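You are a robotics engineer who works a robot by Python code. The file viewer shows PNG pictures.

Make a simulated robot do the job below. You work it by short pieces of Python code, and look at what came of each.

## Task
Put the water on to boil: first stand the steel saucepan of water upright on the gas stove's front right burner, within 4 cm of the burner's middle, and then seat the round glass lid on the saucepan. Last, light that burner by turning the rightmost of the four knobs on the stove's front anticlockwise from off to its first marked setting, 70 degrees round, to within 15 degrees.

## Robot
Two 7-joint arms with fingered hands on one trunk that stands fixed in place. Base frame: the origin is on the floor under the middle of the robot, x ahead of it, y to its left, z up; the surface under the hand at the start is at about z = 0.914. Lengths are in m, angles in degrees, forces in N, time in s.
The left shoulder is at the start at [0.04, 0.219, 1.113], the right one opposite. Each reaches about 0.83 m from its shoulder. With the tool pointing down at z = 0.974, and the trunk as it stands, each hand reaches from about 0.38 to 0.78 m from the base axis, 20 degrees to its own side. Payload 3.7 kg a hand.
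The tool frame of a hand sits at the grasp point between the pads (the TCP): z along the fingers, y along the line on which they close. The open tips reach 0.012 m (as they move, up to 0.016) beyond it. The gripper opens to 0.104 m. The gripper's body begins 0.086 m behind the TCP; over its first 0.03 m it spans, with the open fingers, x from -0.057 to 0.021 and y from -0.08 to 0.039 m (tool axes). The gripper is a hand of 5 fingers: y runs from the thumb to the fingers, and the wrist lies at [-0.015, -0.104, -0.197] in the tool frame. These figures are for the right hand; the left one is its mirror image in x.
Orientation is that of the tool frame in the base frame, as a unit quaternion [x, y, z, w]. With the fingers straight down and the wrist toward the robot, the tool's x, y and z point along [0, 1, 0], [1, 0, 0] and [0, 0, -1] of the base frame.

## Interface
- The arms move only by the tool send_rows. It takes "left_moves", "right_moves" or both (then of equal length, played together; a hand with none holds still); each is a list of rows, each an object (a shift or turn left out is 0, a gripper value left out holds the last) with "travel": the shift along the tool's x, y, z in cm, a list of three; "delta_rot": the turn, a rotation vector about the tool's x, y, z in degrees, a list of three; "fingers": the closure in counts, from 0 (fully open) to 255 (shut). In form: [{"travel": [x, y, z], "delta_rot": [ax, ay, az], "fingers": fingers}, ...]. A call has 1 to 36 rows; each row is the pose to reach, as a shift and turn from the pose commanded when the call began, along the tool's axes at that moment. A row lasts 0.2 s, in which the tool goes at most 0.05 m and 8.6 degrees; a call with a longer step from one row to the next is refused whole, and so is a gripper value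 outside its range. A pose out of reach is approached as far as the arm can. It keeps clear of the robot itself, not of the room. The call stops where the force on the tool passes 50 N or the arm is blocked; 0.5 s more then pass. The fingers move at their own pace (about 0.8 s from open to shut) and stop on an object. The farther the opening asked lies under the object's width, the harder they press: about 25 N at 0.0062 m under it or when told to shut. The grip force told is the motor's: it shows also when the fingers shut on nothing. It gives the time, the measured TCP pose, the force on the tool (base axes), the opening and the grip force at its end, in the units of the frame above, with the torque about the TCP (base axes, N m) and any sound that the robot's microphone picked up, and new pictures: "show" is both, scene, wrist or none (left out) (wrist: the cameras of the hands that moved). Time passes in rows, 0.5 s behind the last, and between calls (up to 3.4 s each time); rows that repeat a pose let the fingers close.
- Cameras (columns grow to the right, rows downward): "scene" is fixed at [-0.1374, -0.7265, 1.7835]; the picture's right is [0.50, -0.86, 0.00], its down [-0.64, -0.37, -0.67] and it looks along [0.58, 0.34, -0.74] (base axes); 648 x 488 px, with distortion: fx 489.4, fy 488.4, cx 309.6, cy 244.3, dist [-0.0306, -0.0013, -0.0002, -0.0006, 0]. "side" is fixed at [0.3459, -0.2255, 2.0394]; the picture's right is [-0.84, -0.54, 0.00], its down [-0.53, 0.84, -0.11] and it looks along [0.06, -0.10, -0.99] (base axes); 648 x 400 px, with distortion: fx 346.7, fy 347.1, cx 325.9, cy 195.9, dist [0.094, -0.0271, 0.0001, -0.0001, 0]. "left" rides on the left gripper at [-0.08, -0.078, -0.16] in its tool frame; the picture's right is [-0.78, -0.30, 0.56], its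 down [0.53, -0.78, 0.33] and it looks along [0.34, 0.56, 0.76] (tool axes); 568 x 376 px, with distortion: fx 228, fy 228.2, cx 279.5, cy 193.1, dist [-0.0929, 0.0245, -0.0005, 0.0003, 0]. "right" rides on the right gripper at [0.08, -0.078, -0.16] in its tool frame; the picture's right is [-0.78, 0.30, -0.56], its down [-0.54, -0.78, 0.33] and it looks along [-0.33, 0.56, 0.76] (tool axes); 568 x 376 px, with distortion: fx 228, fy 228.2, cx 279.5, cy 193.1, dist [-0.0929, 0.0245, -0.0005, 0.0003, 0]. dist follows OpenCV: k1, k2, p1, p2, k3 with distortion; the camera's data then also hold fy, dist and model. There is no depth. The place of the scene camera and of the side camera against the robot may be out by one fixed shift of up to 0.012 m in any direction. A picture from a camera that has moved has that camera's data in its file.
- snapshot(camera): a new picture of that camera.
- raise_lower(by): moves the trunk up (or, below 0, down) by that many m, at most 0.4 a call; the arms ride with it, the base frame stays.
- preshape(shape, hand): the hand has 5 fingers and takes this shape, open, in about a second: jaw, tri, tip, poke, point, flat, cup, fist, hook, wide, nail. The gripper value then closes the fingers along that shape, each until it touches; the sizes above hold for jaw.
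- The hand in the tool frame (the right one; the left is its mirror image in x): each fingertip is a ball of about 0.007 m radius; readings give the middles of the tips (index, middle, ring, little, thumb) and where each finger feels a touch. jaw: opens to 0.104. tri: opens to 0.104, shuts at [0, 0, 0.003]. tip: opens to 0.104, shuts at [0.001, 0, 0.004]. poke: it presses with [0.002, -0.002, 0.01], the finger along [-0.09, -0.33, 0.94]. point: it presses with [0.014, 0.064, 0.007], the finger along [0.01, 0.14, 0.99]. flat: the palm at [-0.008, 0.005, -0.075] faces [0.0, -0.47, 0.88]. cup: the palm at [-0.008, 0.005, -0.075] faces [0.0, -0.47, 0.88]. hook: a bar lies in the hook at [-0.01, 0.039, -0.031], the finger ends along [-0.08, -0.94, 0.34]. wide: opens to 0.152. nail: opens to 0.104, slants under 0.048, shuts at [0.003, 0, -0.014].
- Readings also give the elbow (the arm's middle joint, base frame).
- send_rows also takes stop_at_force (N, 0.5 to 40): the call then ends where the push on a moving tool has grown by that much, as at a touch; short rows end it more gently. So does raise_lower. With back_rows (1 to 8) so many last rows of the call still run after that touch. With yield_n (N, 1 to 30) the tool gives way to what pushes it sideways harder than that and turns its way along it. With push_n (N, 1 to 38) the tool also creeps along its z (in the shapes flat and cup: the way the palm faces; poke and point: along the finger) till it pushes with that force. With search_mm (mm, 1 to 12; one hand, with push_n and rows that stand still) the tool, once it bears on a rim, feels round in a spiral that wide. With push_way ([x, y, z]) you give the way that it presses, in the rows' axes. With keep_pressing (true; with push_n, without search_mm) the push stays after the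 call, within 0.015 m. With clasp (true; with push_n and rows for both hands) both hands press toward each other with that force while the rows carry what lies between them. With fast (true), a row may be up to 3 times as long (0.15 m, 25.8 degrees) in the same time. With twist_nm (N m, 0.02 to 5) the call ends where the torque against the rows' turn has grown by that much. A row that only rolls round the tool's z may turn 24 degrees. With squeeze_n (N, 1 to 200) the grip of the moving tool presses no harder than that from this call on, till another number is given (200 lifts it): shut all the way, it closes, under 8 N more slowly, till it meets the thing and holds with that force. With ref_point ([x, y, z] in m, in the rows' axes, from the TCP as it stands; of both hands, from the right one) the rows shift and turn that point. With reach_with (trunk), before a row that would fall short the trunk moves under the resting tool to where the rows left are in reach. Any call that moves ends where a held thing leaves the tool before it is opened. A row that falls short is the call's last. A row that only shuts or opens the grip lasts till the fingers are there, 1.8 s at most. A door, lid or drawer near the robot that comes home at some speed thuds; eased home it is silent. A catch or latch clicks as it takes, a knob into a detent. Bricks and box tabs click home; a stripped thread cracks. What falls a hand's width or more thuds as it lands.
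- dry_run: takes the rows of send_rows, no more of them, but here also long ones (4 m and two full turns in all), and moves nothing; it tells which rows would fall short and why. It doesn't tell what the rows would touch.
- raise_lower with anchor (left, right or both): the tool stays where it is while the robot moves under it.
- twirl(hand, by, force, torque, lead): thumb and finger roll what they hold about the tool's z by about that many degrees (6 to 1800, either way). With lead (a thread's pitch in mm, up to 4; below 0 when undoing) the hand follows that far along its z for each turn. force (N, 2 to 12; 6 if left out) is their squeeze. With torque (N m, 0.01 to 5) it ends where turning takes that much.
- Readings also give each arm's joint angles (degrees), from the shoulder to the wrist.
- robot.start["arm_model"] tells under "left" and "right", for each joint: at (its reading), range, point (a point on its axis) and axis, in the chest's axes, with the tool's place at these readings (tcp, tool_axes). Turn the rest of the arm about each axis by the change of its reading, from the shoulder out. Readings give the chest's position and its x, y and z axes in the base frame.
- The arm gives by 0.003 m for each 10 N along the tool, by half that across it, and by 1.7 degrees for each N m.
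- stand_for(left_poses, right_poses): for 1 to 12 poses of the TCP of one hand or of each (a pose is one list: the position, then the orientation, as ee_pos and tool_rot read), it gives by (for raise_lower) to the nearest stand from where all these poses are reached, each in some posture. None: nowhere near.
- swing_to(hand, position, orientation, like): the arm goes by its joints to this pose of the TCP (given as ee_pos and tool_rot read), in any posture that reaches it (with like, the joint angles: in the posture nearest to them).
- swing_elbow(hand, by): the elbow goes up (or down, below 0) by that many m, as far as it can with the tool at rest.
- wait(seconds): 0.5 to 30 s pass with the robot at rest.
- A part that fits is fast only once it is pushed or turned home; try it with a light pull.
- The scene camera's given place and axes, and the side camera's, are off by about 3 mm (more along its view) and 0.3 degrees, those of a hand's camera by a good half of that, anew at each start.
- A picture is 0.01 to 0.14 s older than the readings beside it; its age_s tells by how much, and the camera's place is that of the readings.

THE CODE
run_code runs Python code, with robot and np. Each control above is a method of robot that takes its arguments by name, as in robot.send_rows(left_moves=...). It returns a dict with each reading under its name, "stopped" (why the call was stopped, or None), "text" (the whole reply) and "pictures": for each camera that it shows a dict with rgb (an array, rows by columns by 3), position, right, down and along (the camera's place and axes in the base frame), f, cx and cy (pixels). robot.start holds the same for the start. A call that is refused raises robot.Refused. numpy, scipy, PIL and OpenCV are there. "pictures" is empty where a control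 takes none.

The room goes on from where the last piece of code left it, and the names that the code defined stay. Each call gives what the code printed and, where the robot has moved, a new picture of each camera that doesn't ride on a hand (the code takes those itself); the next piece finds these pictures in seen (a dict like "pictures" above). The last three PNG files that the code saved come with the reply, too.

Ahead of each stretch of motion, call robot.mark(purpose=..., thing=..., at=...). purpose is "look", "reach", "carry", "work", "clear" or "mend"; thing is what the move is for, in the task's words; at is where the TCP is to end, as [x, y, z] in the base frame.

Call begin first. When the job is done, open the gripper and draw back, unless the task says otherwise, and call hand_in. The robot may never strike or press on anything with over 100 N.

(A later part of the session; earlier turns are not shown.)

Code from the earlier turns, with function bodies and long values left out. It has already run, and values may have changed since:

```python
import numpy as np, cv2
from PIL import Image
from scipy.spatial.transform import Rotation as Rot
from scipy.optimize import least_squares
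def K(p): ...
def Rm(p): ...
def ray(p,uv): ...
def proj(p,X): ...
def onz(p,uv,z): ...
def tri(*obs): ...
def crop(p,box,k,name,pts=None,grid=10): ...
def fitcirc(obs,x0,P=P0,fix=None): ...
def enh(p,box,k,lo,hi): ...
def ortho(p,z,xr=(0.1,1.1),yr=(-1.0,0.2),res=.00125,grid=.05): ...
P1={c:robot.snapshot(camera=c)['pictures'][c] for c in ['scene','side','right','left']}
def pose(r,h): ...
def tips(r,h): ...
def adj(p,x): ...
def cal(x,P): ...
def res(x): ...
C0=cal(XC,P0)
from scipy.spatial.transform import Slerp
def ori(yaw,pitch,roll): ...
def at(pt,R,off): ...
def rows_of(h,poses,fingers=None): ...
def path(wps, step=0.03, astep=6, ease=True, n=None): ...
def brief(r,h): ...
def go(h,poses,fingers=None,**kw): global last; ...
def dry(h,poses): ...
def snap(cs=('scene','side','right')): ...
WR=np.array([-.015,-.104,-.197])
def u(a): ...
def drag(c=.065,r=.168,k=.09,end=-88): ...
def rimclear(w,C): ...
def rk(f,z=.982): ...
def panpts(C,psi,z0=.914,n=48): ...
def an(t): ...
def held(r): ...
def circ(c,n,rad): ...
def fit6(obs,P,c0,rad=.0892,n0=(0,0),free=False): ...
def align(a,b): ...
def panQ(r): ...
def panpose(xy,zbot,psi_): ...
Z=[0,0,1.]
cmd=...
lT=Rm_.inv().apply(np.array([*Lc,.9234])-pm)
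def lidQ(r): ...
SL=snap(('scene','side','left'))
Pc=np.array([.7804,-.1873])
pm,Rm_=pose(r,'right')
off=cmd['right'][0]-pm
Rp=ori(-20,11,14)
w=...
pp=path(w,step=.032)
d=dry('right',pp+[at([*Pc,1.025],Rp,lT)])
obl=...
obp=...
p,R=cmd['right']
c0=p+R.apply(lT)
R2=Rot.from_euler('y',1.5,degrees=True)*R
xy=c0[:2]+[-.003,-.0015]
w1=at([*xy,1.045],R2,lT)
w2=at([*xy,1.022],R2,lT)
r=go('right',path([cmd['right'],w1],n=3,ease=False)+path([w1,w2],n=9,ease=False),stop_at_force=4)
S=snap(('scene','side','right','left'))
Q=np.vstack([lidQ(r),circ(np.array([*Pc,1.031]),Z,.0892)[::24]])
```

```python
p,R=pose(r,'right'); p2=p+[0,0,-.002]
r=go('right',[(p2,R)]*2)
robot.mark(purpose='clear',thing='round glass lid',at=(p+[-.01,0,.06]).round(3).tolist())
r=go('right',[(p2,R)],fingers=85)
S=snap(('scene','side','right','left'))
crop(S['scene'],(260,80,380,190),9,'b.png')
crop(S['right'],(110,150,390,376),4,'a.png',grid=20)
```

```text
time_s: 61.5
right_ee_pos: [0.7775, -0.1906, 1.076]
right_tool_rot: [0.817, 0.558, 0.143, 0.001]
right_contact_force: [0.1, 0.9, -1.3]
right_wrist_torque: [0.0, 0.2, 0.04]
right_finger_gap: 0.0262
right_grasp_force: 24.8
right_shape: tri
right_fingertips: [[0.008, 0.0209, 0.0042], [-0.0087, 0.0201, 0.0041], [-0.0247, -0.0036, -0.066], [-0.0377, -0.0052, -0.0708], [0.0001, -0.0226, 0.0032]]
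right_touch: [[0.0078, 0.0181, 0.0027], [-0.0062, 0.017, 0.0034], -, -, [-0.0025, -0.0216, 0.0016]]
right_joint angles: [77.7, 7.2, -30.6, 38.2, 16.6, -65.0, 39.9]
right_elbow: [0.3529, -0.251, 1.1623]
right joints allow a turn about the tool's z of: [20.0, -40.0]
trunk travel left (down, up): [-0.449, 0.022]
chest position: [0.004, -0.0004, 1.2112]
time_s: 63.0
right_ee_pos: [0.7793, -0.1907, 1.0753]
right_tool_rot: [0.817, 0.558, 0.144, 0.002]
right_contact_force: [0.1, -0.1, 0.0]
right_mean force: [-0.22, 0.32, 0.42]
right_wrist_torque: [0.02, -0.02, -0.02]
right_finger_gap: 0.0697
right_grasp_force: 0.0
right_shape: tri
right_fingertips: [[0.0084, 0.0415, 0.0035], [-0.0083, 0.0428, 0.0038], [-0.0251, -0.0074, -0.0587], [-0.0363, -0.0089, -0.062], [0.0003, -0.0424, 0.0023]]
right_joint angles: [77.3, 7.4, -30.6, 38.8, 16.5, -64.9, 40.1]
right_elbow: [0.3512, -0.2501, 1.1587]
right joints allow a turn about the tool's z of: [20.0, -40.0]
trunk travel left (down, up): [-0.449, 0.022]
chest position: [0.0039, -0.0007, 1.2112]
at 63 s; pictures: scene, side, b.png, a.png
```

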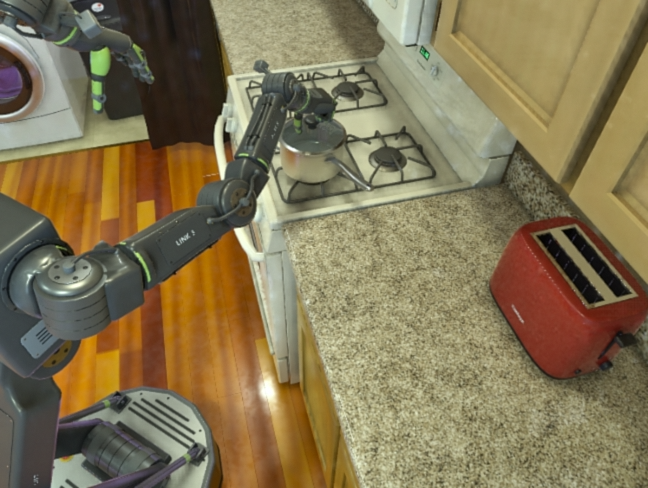

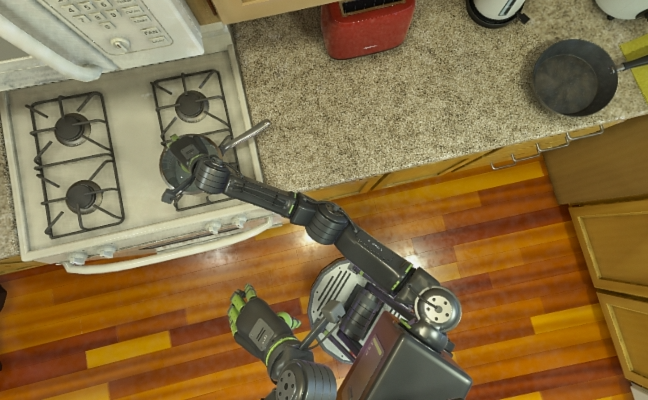

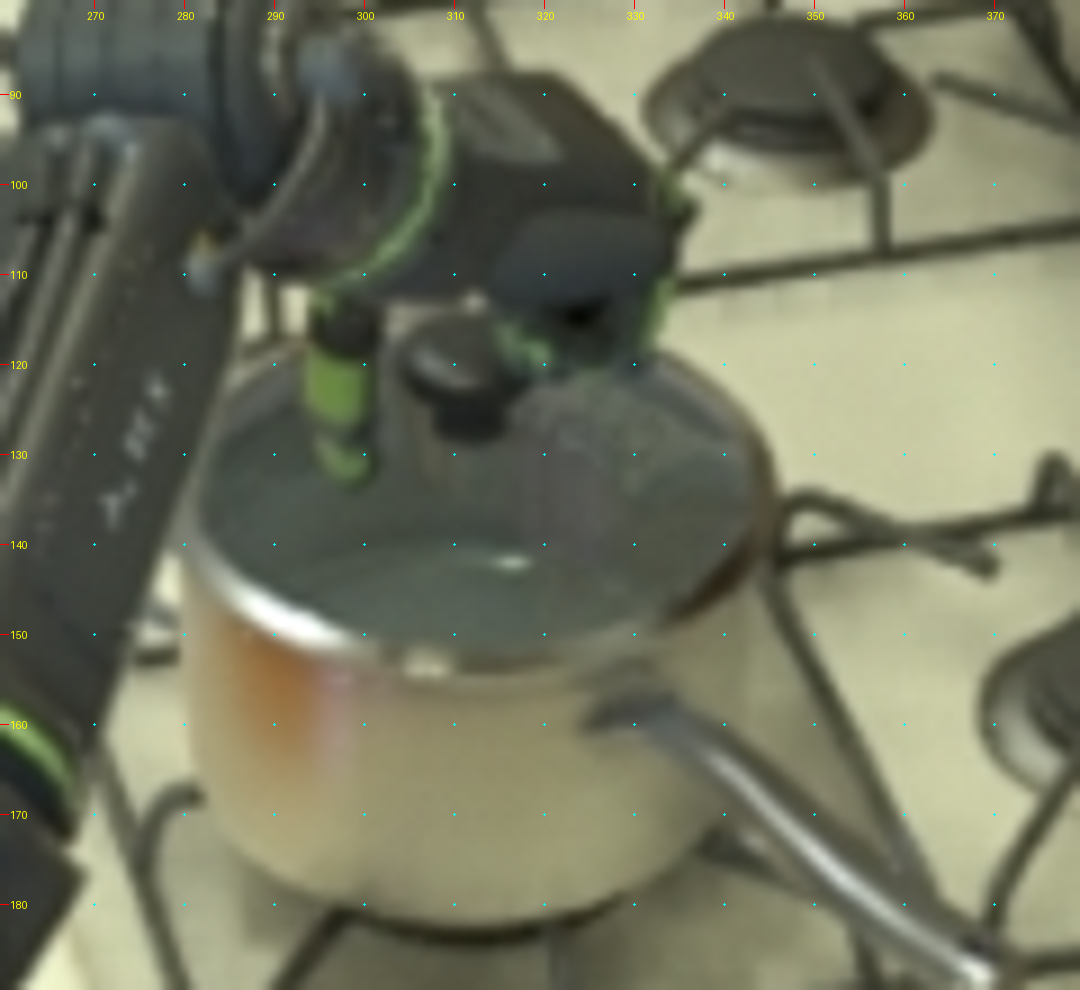

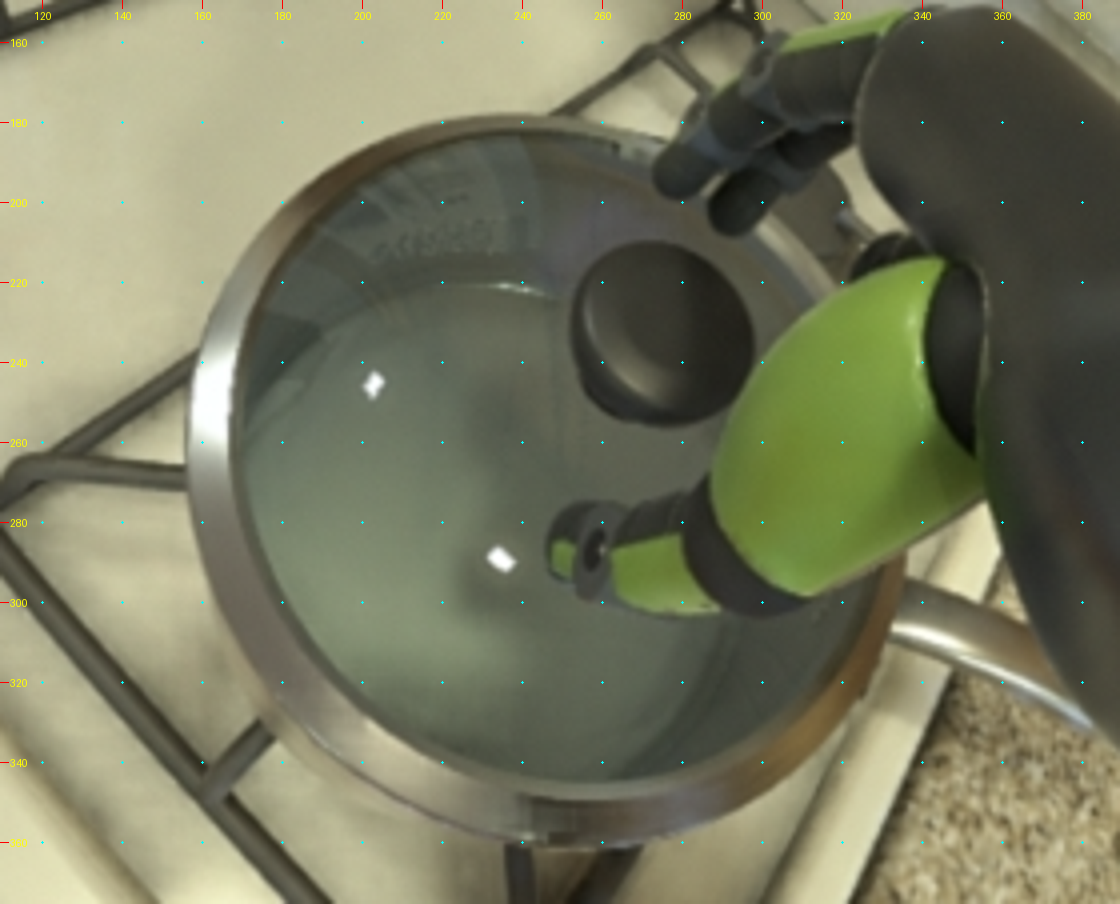

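```python
def ce(p,box,k,lo=60,hi=230,pts=None,grid=5):
    q=dict(p); q['rgb']=np.clip((p['rgb'].astype(float)-lo)/(hi-lo)*255,0,255).astype(np.uint8)
    return crop(q,box,k,None,pts=pts,grid=grid)
def knobviews(pts=None):
    pr=lambda p: None if pts is None else proj(p,pts)
    W=Image.new('RGB',(1400,1000))
    W.paste(ce(C0['right'],(76,55,120,100),15,pts=pr(C0['right'])),(0,0))
    W.paste(ce(C0['left'],(332,150,372,185),18,pts=pr(C0['left'])),(670,0))
    W.save('a.png')
    W=Image.new('RGB',(1400,1200))
    W.paste(ce(SL['scene'],(236,178,272,228),16,pts=pr(SL['scene'])),(0,0))
    W.paste(ce(SL['side'],(200,208,250,240),16,pts=pr(SL['side'])),(590,0))
    W.paste(ce(SL['left'],(340,165,385,198),18,pts=pr(SL['left'])),(590,530))
    W.save('b.png')
knobviews()
crop(P1['right'],(20,0,170,170),6,'c.png')
```

```text
at 63 s; pictures: a.png, b.png, c.png
```

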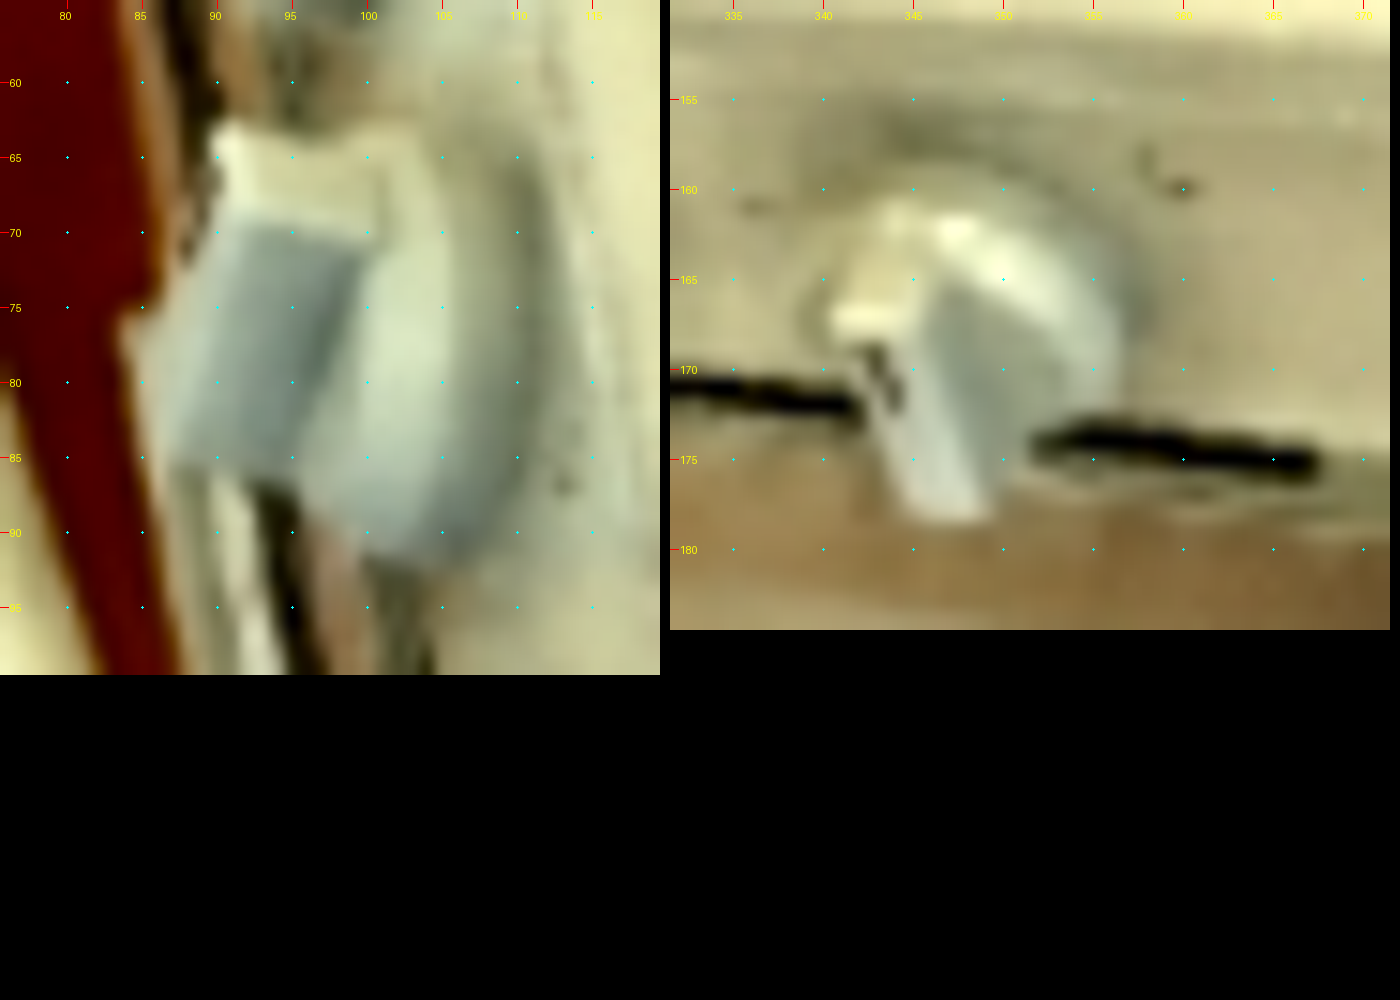

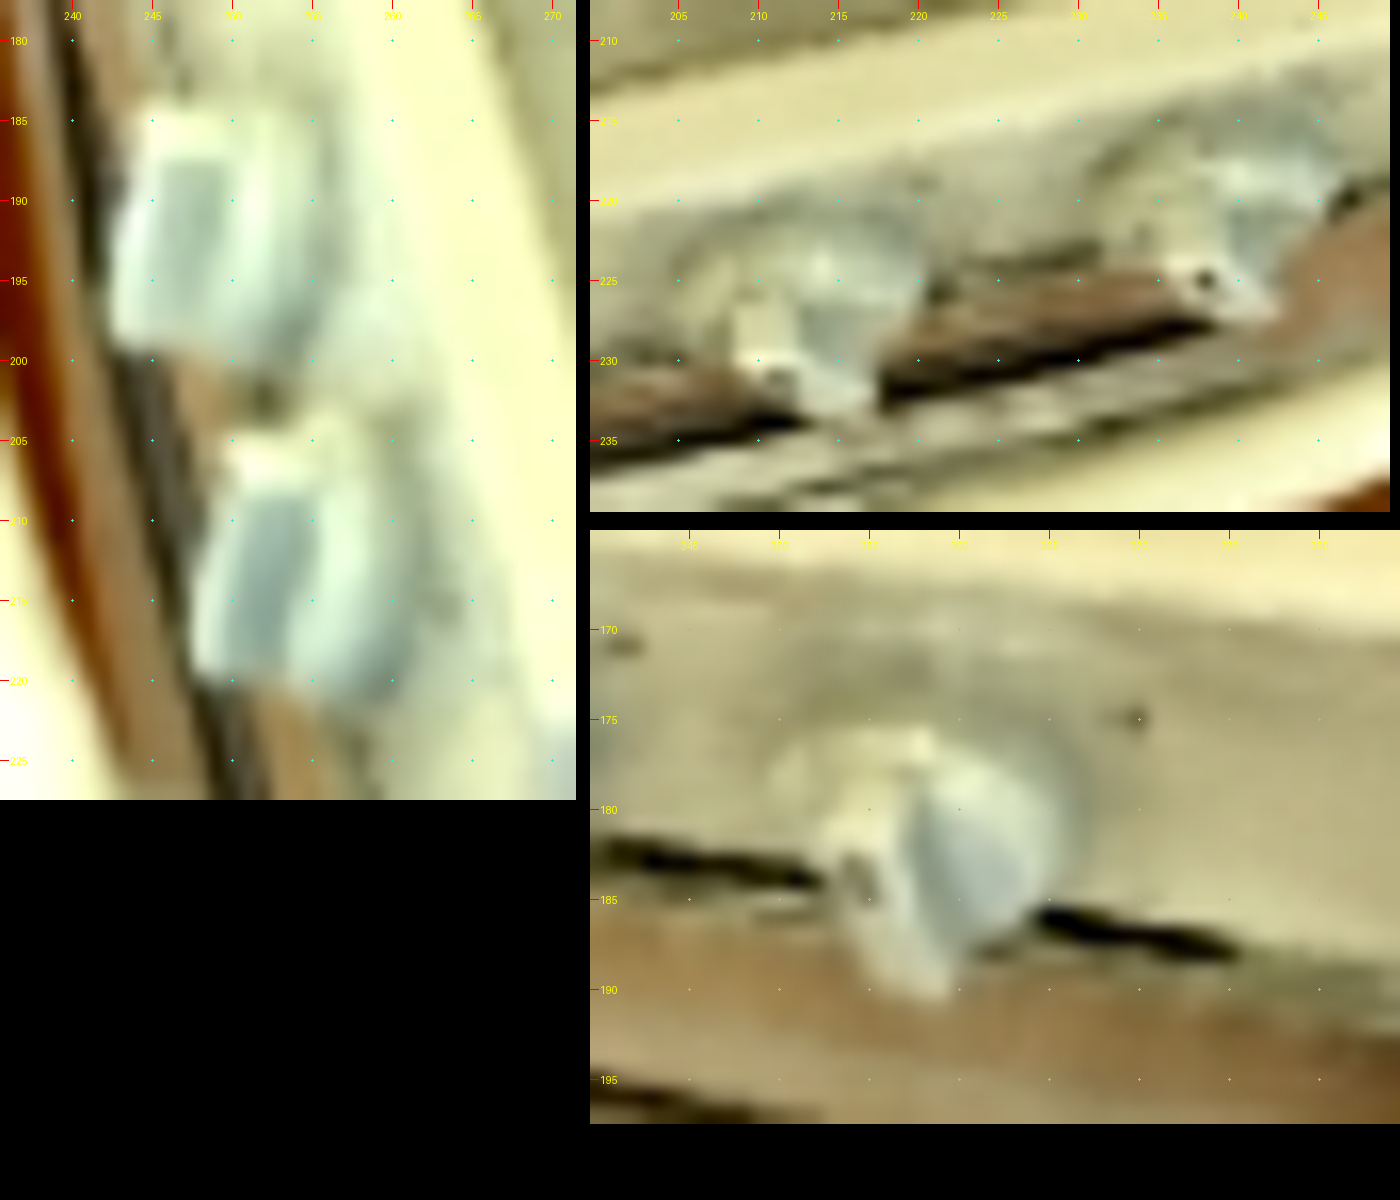

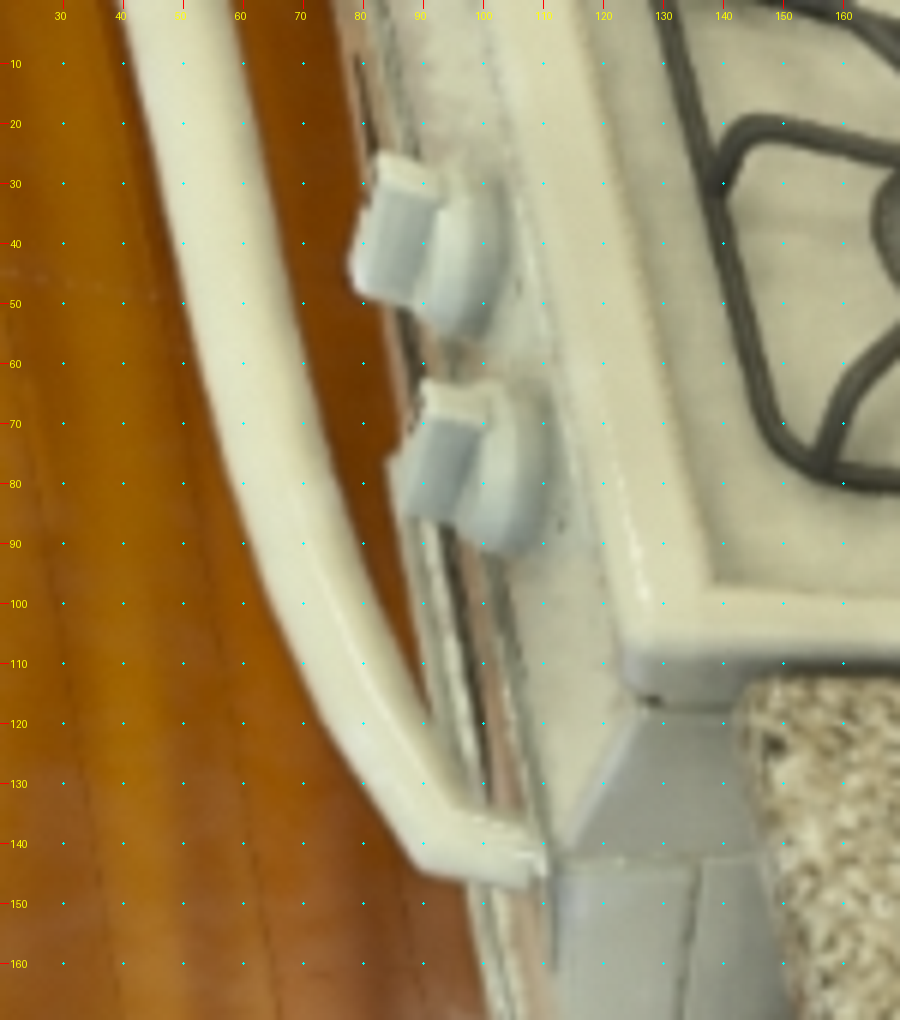

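```python
cams_={'r':C0['right'],'l':C0['left'],'l2':SL['left'],'sc':SL['scene'],'si':SL['side']}
FK={'topfront':dict(r=(90.3,65.7),l=(342.7,167.3),l2=(354.3,181.3),sc=(250.3,206),si=(237.3,224)),
'botfront':dict(r=(86,83),l=(347,178),l2=(357.5,190),sc=(248.3,218.5),si=(240.5,227)),
'toprearR':dict(r=(100.5,70.5),sc=(255.5,208.5),l=(346.7,164),si=(239,220.3)),
'topfrontR':dict(r=(90.5,68.7),l=(344.7,167.7),sc=(250.3,207.7)),
'botfrontR':dict(r=(86.5,85.3),l=(349.3,178),sc=(249,220.3)),
'dot':dict(r=(113,87),l=(360,160),l2=(369.7,175),sc=(263,215)),
'k3top':dict(r=(83.3,27.5),sc=(245,185.5),si=(210.5,230),l=(314.5,162.5)),
'k3bot':dict(r=(79,46),sc=(243.2,197.5),si=(215,233),l=(320,173.5)),
'panelTop':dict(r=(126,116.5),l=(389,155)),'panelBot':dict(r=(113,142),l=(394.5,177.5)),
'hEnd':dict(r=(91,140),l=(385,192),si=(269,225)),
'L1':dict(sc=(226.5,106),si=(72,261)),}
fr=np.array([*u(-44.0),0]); lf=np.array([*u(46.0),0])
XK={}
for k,f in FK.items():
    X,e=tri(*[(cams_[c],f[c]) for c in f]); XK[k]=X; print(k,X,'in,left',round(X@fr,4),round(X@lf,4),e)
# stove front direction from its top edge
a=onz(SL['side'],(21,262),.915);b=onz(SL['side'],(267,206.5),.915); print(a,b,np.degrees(np.arctan2(*(a-b)[[1,0]])))
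a=onz(SL['side'],(51,238),.907);b=onz(SL['side'],(177,209.5),.907); print(np.degrees(np.arctan2(*(a-b)[[1,0]])))
# oven handle: intersect rays
for uvr in [(52,10),(60,55),(70,95)]:
    best=None
    for z in np.arange(.72,.86,.002):
        X=onz(cams_['r'],uvr,z); q=proj(cams_['l'],X)[0]
        v=np.interp(q[0],[285,310,340,365,385],[183,187.5,192,193.5,192])
        if best is None or abs(q[1]-v)<best[0]: best=(abs(q[1]-v),X,q)
    print('handle',best[1],round(best[1]@fr,3),round(best[1]@lf,3),best[2])
```

```text
topfront [ 0.6074 -0.0972  0.8738] in,left 0.5044 0.352 [[1.2, -0.8], [0.3, 0.5], [-0.4, 0.2], [-0.0, 0.1], [0.3, -0.0]]
botfront [ 0.6022 -0.0887  0.8257] in,left 0.4948 0.3545 [[1.2, -0.5], [0.2, 0.1], [-0.5, -0.1], [-0.0, 0.3], [0.5, 0.3]]
toprearR [ 0.6125 -0.1098  0.8683] in,left 0.5169 0.3465 [[0.1, 0.1], [-0.1, -0.4], [0.3, 0.5], [-0.1, -0.3]]
topfrontR [ 0.6026 -0.1007  0.8733] in,left 0.5034 0.3462 [[0.9, -1.0], [0.4, 0.7], [0.0, 0.0]]
botfrontR [ 0.5968 -0.0939  0.8273] in,left 0.4945 0.3471 [[1.1, -0.2], [0.2, 0.3], [-0.4, -0.1]]
dot [ 0.6005 -0.1435  0.8682] in,left 0.5316 0.3139 [[0.4, -1.1], [0.5, 0.3], [-0.2, 0.2], [0.2, 0.1]]
k3top [ 0.6703 -0.0359  0.8747] in,left 0.5071 0.4398 [[1.4, -0.9], [0.2, -0.3], [0.5, -0.4], [-0.2, 1.5]]
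k3bot [ 0.6642 -0.0269  0.8278] in,left 0.4965 0.442 [[1.5, -0.3], [-0.1, 0.2], [0.5, 0.0], [-0.5, 0.4]]
panelTop [ 0.5569 -0.2019  0.8826] in,left 0.5409 0.2416 [[1.4, -1.6], [0.8, 1.3]]
panelBot [ 0.5381 -0.1897  0.8038] in,left 0.5188 0.2374 [[0.7, -0.9], [0.5, 0.7]]
hEnd [ 0.5319 -0.1471  0.7713] in,left 0.4848 0.2636 [[0.8, -1.1], [-1.1, 1.1], [1.0, -0.7]]
L1 [0.9905 0.2771 0.8589] in,left 0.5201 0.8874 [[-0.9, 0.2], [-0.1, -1.0]]
[1.0798 0.3337 0.915 ] [ 0.5496 -0.1984  0.915 ] 45.1038412130148
45.44104705132237
handle [0.7345 0.0924 0.782 ] 0.464 0.577 [288.5305 183.6476]
handle [0.6421 0.0013 0.792 ] 0.461 0.447 [319.6456 188.8786]
handle [ 0.5764 -0.0713  0.794 ] 0.464 0.349 [349.6876 192.5823]
at 63 s; pictures: none, as the robot has not moved
```

```python
fr=np.array([*u(-44.7),0]); lf=np.array([*u(45.3),0]); Zv=np.array([0,0,1.])
def kframe(t): 
    A=np.cos(np.radians(t))*fr-np.sin(np.radians(t))*Zv; return A,np.cross(A,lf)
A,U=kframe(12.5)
K0=np.array([.6040,-.0935,.850])
lean=Rot.from_rotvec(np.radians([-6,10,0]))
def kpose(th,depth,K=None,back=0):
    K=K0 if K is None else K
    Rb=Rot.from_matrix(np.array([-U,lf,A]).T)
    R=Rot.from_rotvec(-A*np.radians(th))*Rb*lean
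    p,R=at(K+A*depth,R,[0,0,.004])
    return (p-R.apply([0,0,back]),R)
def fsph(g):
    e=g/2+.007
    o=[((.008,e,.004),.007),((.009,e*.85+.013,-.013),.008),((.011,e*.55+.027,-.037),.009),((.012,.03,-.078),.012),
       ((-.009,e,.004),.007),((-.009,e*.85+.014,-.013),.008),((-.009,e*.55+.031,-.037),.009),
       ((-.029,.012,-.036),.009),((-.027,-.012,-.04),.008),((-.046,.008,-.046),.009),((-.043,-.01,-.05),.008),((-.047,.02,-.078),.012),
       ((0,-e,.003),.007),((0,-e*.7-.014,-.028),.011),((0,-e*.3-.028,-.06),.017)]
    return [(np.array(t)*[-1,1,1],rr) for t,rr in o]
hin=np.array([.5764,-.0713,.794])@fr
def hclear(w,g): return min(np.hypot((w[0]+w[1].apply(t))@fr-hin,(w[0]+w[1].apply(t))[2]-.794)-.017-rr for t,rr in fsph(g))
for th in (0,20,40,60,70,80):
    w=kpose(th,.007); wr=w[0]+w[1].apply(WR*[-1,1,1])
    print(th,round(hclear(w,.012),3),round(hclear(w,.032),3),wr,np.linalg.norm(wr-[.04,.219,1.213]).round(3))
hovK=kpose(0,.007,back=.06)
mid=(np.array([.47,-.02,1.08]),Slerp([0,1],Rot.concatenate([cmd['left'][1],hovK[1]]))(.6))
lp=path([cmd['left'],mid,hovK],step=.036,astep=6.5)
print(len(lp),hovK[0])
d=dry('left',lp+[kpose(0,.007)]+[kpose(t,.007) for t in (15,30,45,60,75,85)])
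```

```text
0 0.012 0.012 [ 0.3933 -0.0602  0.908 ] 0.544
20 0.013 0.013 [ 0.4096 -0.0565  0.9484] 0.531
40 0.017 0.013 [ 0.4341 -0.0422  0.9817] 0.526
60 0.01 0.007 [ 0.4639 -0.0191  1.0039] 0.529
70 0.008 0.004 [ 0.4796 -0.0051  1.0099] 0.534
80 0.007 0.003 [0.4954 0.0101 1.0122] 0.54
17 [ 0.5624 -0.0617  0.8729]
every row is in reach
left fingertips at the last pose, as now bent (base frame): [[0.603, -0.077, 0.796], [0.589, -0.087, 0.794], [0.573, -0.093, 0.794], [0.551, -0.088, 0.803], [0.616, -0.113, 0.907]]
at 63 s; pictures: scene, side
```

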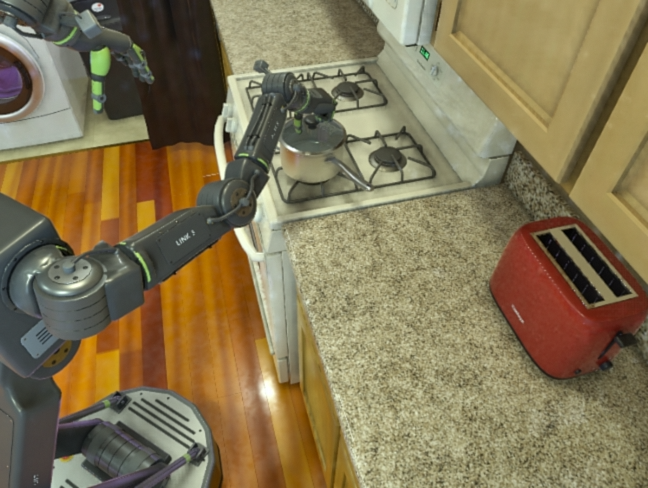

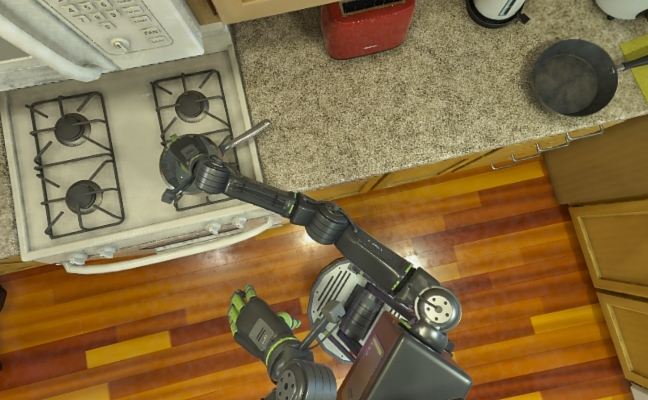

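```python
robot.mark(purpose='reach',thing='rightmost stove knob',at=kpose(0,.007)[0].round(3).tolist())
r=robot.preshape(shape='tri',hand='left'); last=r
p,R=cmd['right']
n=len(lp)
rw=[cmd['right'],(p+[-.004,0,.05],R),(np.array([.70,-.28,1.15]),ori(-20,11,10)),(np.array([.52,-.47,1.13]),ori(-20,11,5))]
rp=path(rw,step=.03,n=n)
fl=np.clip(np.linspace(20,260,n),0,185); frr=np.r_[[85]*4,np.linspace(70,0,n-4)]
Lr=rows_of('left',lp,fl); Rr=rows_of('right',rp,frr)
d=robot.dry_run(left_moves=Lr,right_moves=Rr); print(d['text'])
if 'short' not in d['text']:
    r=robot.send_rows(left_moves=Lr,right_moves=Rr); last=r; print(r['text'])
    cmd['left']=lp[-1] if not r['stopped'] else pose(r,'left'); cmd['right']=rp[-1] if not r['stopped'] else pose(r,'right')
    S=snap(('scene','side','right','left'))
    def bladepts(th=0,K=None):
        K=K0 if K is None else K
        Rt=Rot.from_rotvec(-A*np.radians(th))
        o=[K+Rt.apply(U*a+lf*b+A*c) for a in np.linspace(-.0245,.0245,8) for b in (-.006,.006) for c in (0,)]
        o+=[K+Rt.apply(U*a+lf*b+A*.015) for a in (-.0245,.0245) for b in (-.006,.006)]
        o+=[K+A*.028+.028*(U*np.cos(t)+lf*np.sin(t)) for t in np.radians(np.arange(0,360,15))]
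        return np.array(o)
    Q=np.vstack([bladepts(),tips(r,'left')])
    crop(S['left'],(200,150,380,330),6,'a.png',grid=10,pts=proj(S['left'],Q))
    Image.fromarray(S['left']['rgb']).resize((1136,752),Image.BICUBIC).save('b.png')
    crop(S['scene'],(190,100,390,280),6,'c.png',pts=proj(S['scene'],Q))
```

```text
every row is in reach
left fingertips at the last pose, as now bent (base frame): [[0.602, -0.02, 0.884], [0.599, -0.015, 0.867], [0.512, -0.03, 0.871], [0.503, -0.025, 0.863], [0.525, -0.108, 0.872]]
right fingertips at the last pose, as now bent (base frame): [[0.562, -0.475, 1.135], [0.556, -0.491, 1.133], [0.493, -0.491, 1.181], [0.487, -0.501, 1.186], [0.481, -0.454, 1.119]]
time_s: 68.5
left_ee_pos: [0.5621, -0.0611, 0.874]
left_tool_rot: [0.287, 0.781, -0.175, 0.526]
left_contact_force: [-0.2, 0.9, -0.4]
left_wrist_torque: [0.02, -0.01, 0.01]
left_finger_gap: 0.0302
left_grasp_force: 0.1
left_shape: tri
left_fingertips: [[-0.0087, 0.0211, 0.0041], [0.0093, 0.0207, 0.004], [0.0242, -0.0064, -0.055], [0.0375, -0.008, -0.0618], [-0.0001, -0.0225, 0.0033]]
left_joint angles: [85.5, -10.3, -144.7, 84.4, -164.1, 80.6, 38.5]
left_elbow: [0.3469, 0.1531, 1.1723]
right_ee_pos: [0.5187, -0.47, 1.1309]
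right_tool_rot: [0.819, 0.564, 0.093, 0.052]
right_contact_force: [-0.7, 0.3, 0.5]
right_wrist_torque: [0.0, 0.0, 0.0]
right_finger_gap: 0.1014
right_grasp_force: 0.1
right_shape: tri
right_fingertips: [[0.0086, 0.0589, 0.0033], [-0.0088, 0.0594, 0.0041], [-0.0249, -0.0071, -0.0563], [-0.0363, -0.0089, -0.062], [-0.0005, -0.0594, 0.0023]]
right_joint angles: [41.6, 55.7, 0.5, 102.3, 44.0, -93.6, 27.0]
right_elbow: [0.1735, -0.4816, 1.0933]
left joints allow a turn about the tool's z of: [0.0, -290.0]
right joints allow a turn about the tool's z of: [150.0, -110.0]
trunk travel left (down, up): [-0.449, 0.022]
chest position: [0.0034, -0.0024, 1.2125]
chest axes: [[1.0, 0.0, -0.0025], [0.0, 1.0, 0.0023], [0.0025, -0.0023, 1.0]]
at 69 s; pictures: scene, side, a.png, b.png, c.png
```

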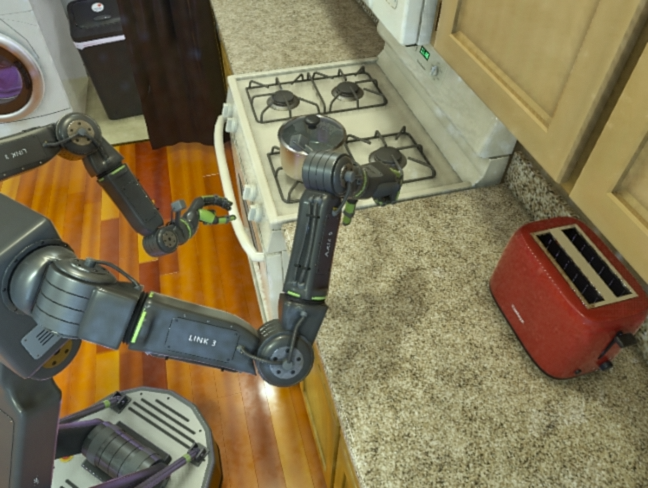

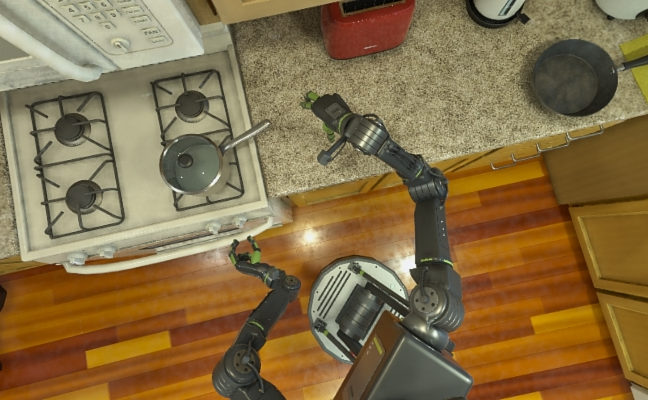

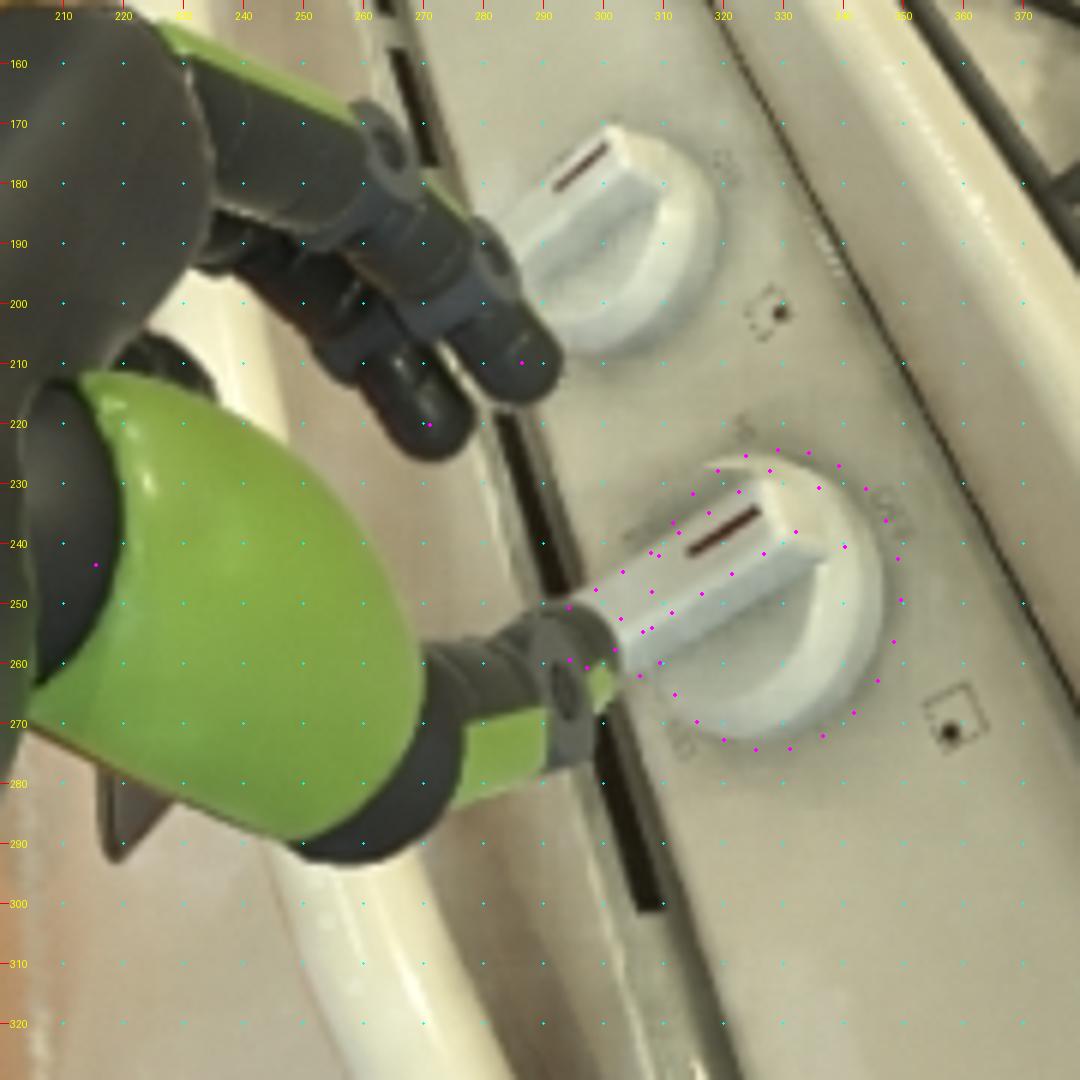

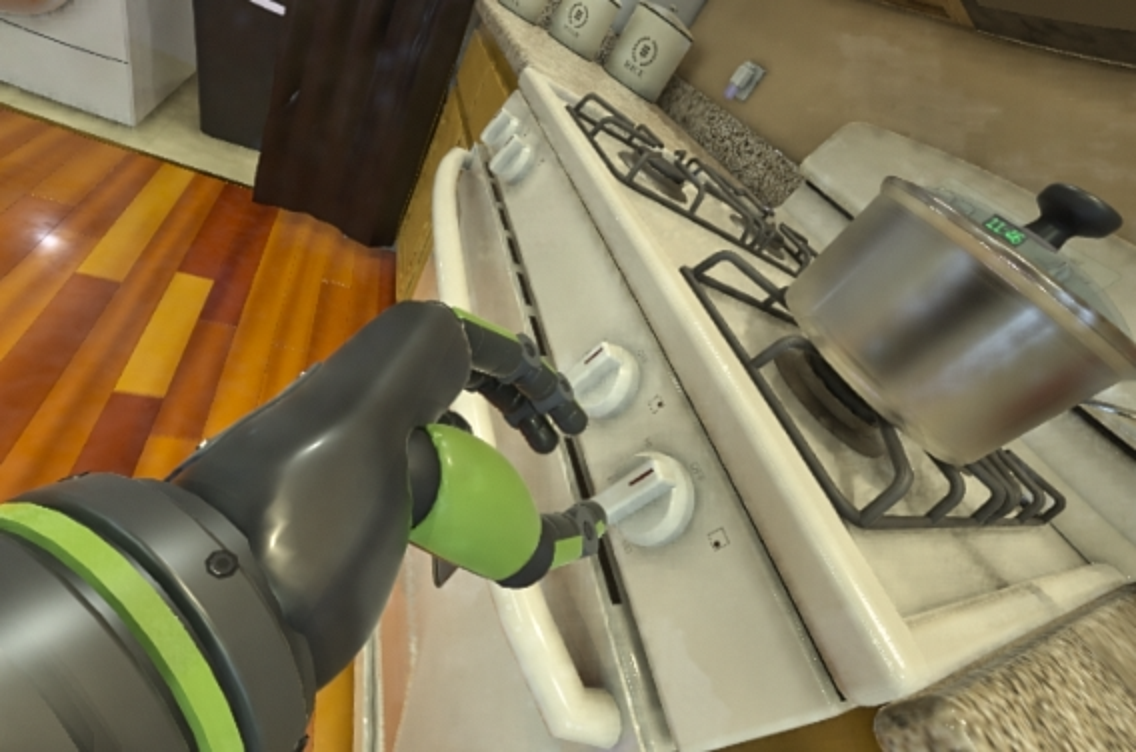

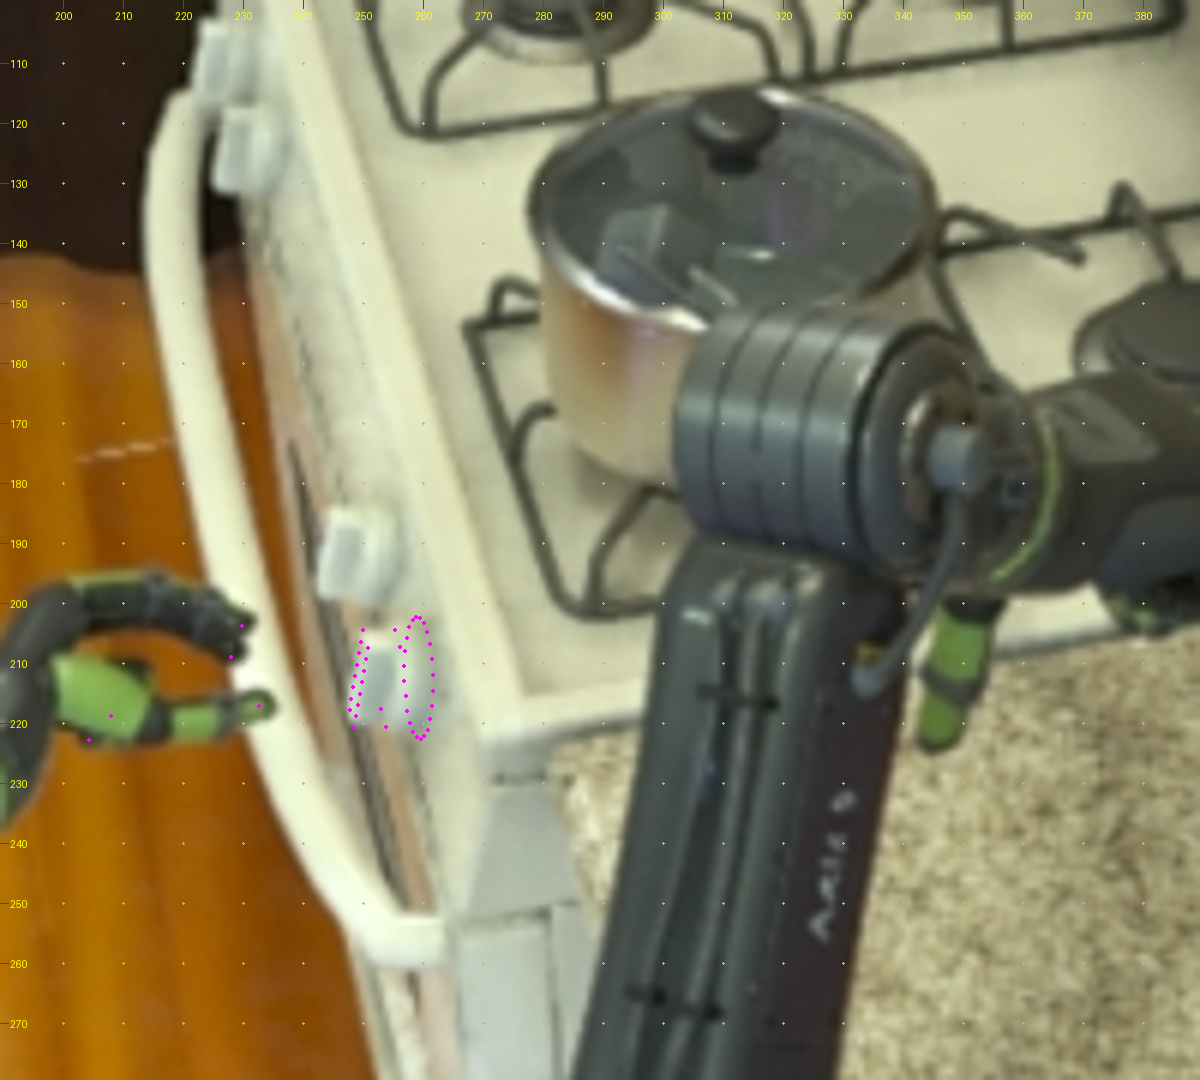

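```python
SH0=S
cams_['h']=S['left']
print('mark',tri((cams_['h'],(320,238.2)),(cams_['l'],(343.4,170.5)),(cams_['l2'],(354.5,184)),(cams_['si'],(237.8,225)),(cams_['r'],(88.7,69.5))))
def kco(X): d=X-K0; return np.array([d@A,d@lf,d@U])
for name,obs in {'topfront':[('h',(327.3,234)),*FK['topfront'].items()],'topfrontR':[('h',(329.5,239)),*FK['topfrontR'].items()],'toprearR':[('h',(337,241.5)),*FK['toprearR'].items()],'dot':[('h',(358,271.5)),*FK['dot'].items()],'k3top':[('h',(302.5,173)),*FK['k3top'].items()],'panelTop':[('h',(420.5,349)),*FK['panelTop'].items()]}.items():
    X,e=tri(*[(cams_[c],uv) for c,uv in obs]); print(name,kco(X),e)
def onplane(p,uv,depth):
    d=ray(p,uv); return p['position']+d*((K0+A*depth-p['position'])@A)/(d@A)
print('mark ends',[kco(onplane(S['left'],uv,0)) for uv in [(314.3,241.7),(326,234.5)]])
outl=[(325,225.3),(334,227),(342,234),(346.5,244),(346.5,254),(343,263),(336,270),(326,273),(316,271),(309,265)]
for dep in (.02,.025,.03):
    pts=np.array([kco(onplane(S['left'],uv,dep))[1:] for uv in outl]); o=least_squares(lambda x:np.linalg.norm(pts-x[:2],axis=1)-x[2],[0,0,.027]); print(dep,o.x,np.std(o.fun))
print('labels',[ (lambda k:(k,np.degrees(np.arctan2(k[1],k[2]))))(kco(onplane(S['left'],uv,.031))) for uv in [(348.5,235),(323.5,220.5),(313,273.5)]])
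ce(S['left'],(285,210,370,290),12,lo=90,hi=230,grid=10).save('a.png')
```

```text
mark (array([ 0.6063, -0.0936,  0.8617]), [[-0.5, -0.2], [0.2, 0.3], [-0.2, -0.1], [0.4, 0.2], [1.0, -0.5]])
topfront [0.0003 0.0008 0.0226] [[1.1, -0.6], [1.3, -0.4], [0.3, 0.7], [-0.5, 0.3], [0.0, 0.3], [0.1, 0.0]]
topfrontR [-0.0007 -0.0053  0.0224] [[0.4, -0.5], [0.9, -0.8], [0.3, 0.9], [0.1, 0.2]]
toprearR [ 0.0132 -0.0056  0.0216] [[0.0, 0.0], [0.1, 0.1], [-0.1, -0.4], [0.3, 0.5], [-0.1, -0.3]]
dot [ 0.0285 -0.0372  0.0234] [[0.8, -0.7], [0.4, -0.8], [0.4, 0.5], [-0.3, 0.3], [0.3, 0.4]]
k3top [0.0017 0.0892 0.0232] [[1.1, -0.4], [1.5, -0.4], [0.3, -0.0], [0.2, -0.3], [-0.3, 1.8]]
panelTop [ 0.0337 -0.1116  0.0424] [[-0.2, -1.8], [1.1, -1.4], [1.2, 1.3]]
mark ends [array([0.    , 0.0018, 0.0039]), array([-0.    ,  0.0011,  0.0197])]
0.02 [-0.0022  0.0014  0.0265] 0.0005960828118495535
0.025 [ 0.0001 -0.0014  0.0271] 0.0006101930887849373
0.03 [ 0.0024 -0.0042  0.0278] 0.0006243033657207719
labels [(array([0.031 , 0.0017, 0.0288]), np.float64(3.4449932847552183)), (array([0.031 , 0.0347, 0.0078]), np.float64(77.2948070175577)), (array([ 0.031 , -0.0151, -0.0313]), np.float64(-154.19418555431923))]
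at 69 s; pictures: a.png
```

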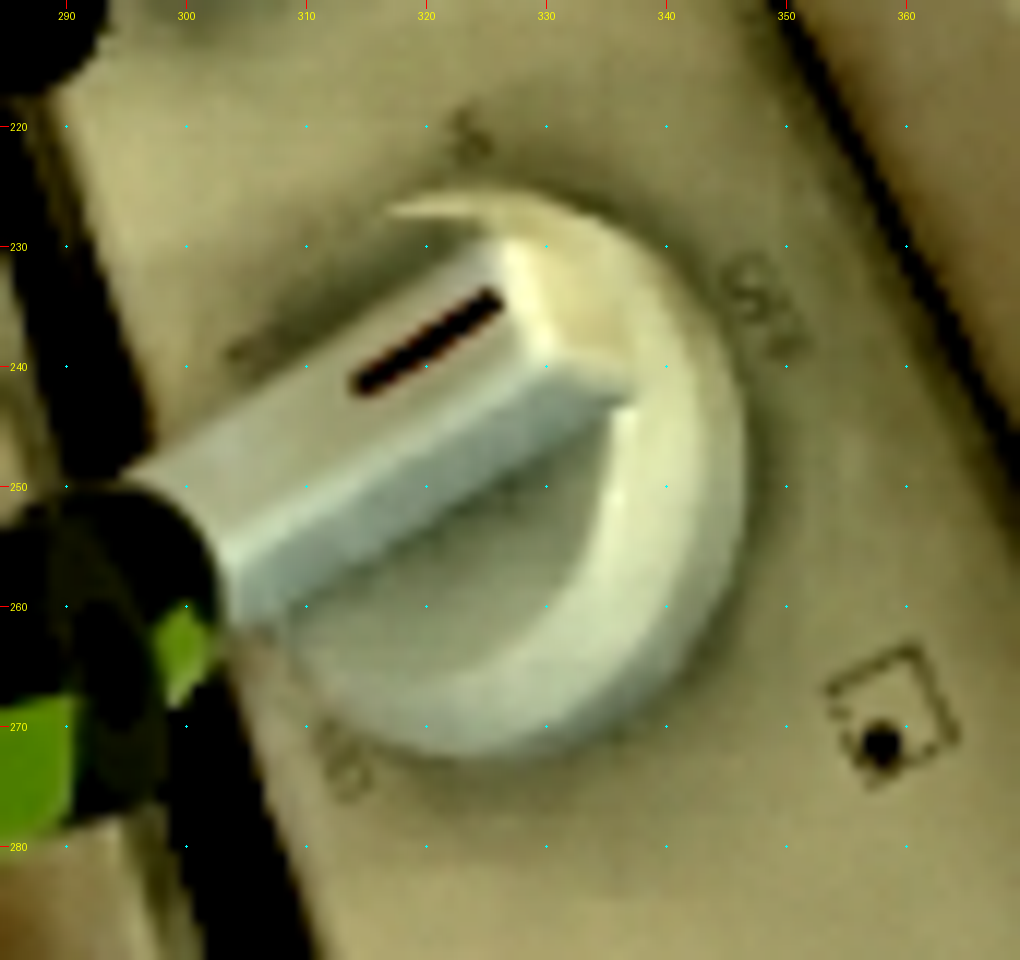

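```python
K1=K0+.001*lf-.001*U
offL=cmd['left'][0]-pose(r,'left')[0]; print(offL)
lean=Rot.from_rotvec(np.radians([-5,8,0]))
print([round(hclear(kpose(t,.006,K1),g),3) for t,g in [(0,.024),(40,.012),(70,.012),(70,.024)]])
w1=kpose(0,-.003,K1+offL); w2=kpose(0,.0095,K1+offL)
pp=path([cmd['left'],w1],n=6); p2=path([w1,w2],n=6,ease=False)
d=dry('left',pp+p2+[kpose(t,.006,K1) for t in (20,40,60,75)])
if 'every row' in d['text']:
    r=go('left',pp,fingers=199)
    print([kco(t) for t in tips(r,'left')[[0,1,4]]])
    if not r['stopped']:
        r=go('left',p2,stop_at_force=2.5)
    print([kco(t) for t in tips(r,'left')[[0,1,4]]])
    S=snap(('scene','side','left'))
    Q=np.vstack([bladepts(0,K1),tips(r,'left')])
    crop(S['left'],(210,160,370,310),7,'a.png',grid=10,pts=proj(S['left'],Q))
    crop(S['scene'],(200,175,290,245),12,'c.png',pts=proj(S['scene'],tips(r,'left')))
```

```text
[ 0.0003 -0.0006 -0.0011]
[np.float64(0.01), np.float64(0.015), np.float64(0.007), np.float64(0.004)]
every row is in reach
left fingertips at the last pose, as now bent (base frame): [[0.614, -0.083, 0.832], [0.6, -0.093, 0.828], [0.553, -0.069, 0.87], [0.539, -0.071, 0.871], [0.607, -0.104, 0.87]]
time_s: 70.2
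left_ee_pos: [0.5987, -0.0893, 0.8529]
left_tool_rot: [0.285, 0.772, -0.183, 0.538]
left_contact_force: [0.2, 0.7, 0.1]
left_wrist_torque: [-0.02, -0.01, -0.03]
left_finger_gap: 0.021
left_grasp_force: 0.2
left_shape: tri
left_fingertips: [[-0.0091, 0.0193, 0.0037], [0.0095, 0.0185, 0.0031], [0.0251, -0.0069, -0.0557], [0.0355, -0.0075, -0.0622], [0.0003, -0.0191, 0.003]]
left_joint angles: [79.3, -14.9, -146.3, 67.2, -164.5, 71.9, 37.5]
left_elbow: [0.3354, 0.1265, 1.139]
left joints allow a turn about the tool's z of: [0.0, -280.0]
trunk travel left (down, up): [-0.449, 0.022]
chest position: [0.0036, -0.0028, 1.2111]
[array([-0.004 ,  0.0189,  0.0099]), array([-0.0072,  0.0179, -0.0084]), array([-0.0025, -0.0195,  0.0006])]
time_s: 71.6
left_ee_pos: [0.6025, -0.0926, 0.851]
left_tool_rot: [0.285, 0.772, -0.184, 0.537]
left_contact_force: [0.0, 0.6, 0.3]
left_wrist_torque: [-0.01, -0.01, -0.03]
left_finger_gap: 0.021
left_grasp_force: 0.1
left_shape: tri
left_fingertips: [[-0.0091, 0.0193, 0.0037], [0.0095, 0.0185, 0.0031], [0.0251, -0.0069, -0.0557], [0.0355, -0.0075, -0.0622], [-0.0003, -0.0202, 0.003]]
left_touch: [-, -, -, -, [-0.0002, -0.0226, 0.0116]]
left_joint angles: [78.7, -15.4, -146.2, 65.3, -164.4, 70.9, 37.0]
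left_elbow: [0.3335, 0.127, 1.1363]
left joints allow a turn about the tool's z of: [0.0, -280.0]
trunk travel left (down, up): [-0.449, 0.023]
chest position: [0.0033, -0.0028, 1.2111]
stopped in row 5 (left hand): the force on the tool changed by as much as was asked; the commanded pose now lies on the row's line, as far along as the tool got
[array([0.0013, 0.0192, 0.0091]), array([-0.0019,  0.0182, -0.0092]), array([ 0.003 , -0.0203,  0.0004])]
at 72 s; pictures: scene, side, a.png, c.png
```

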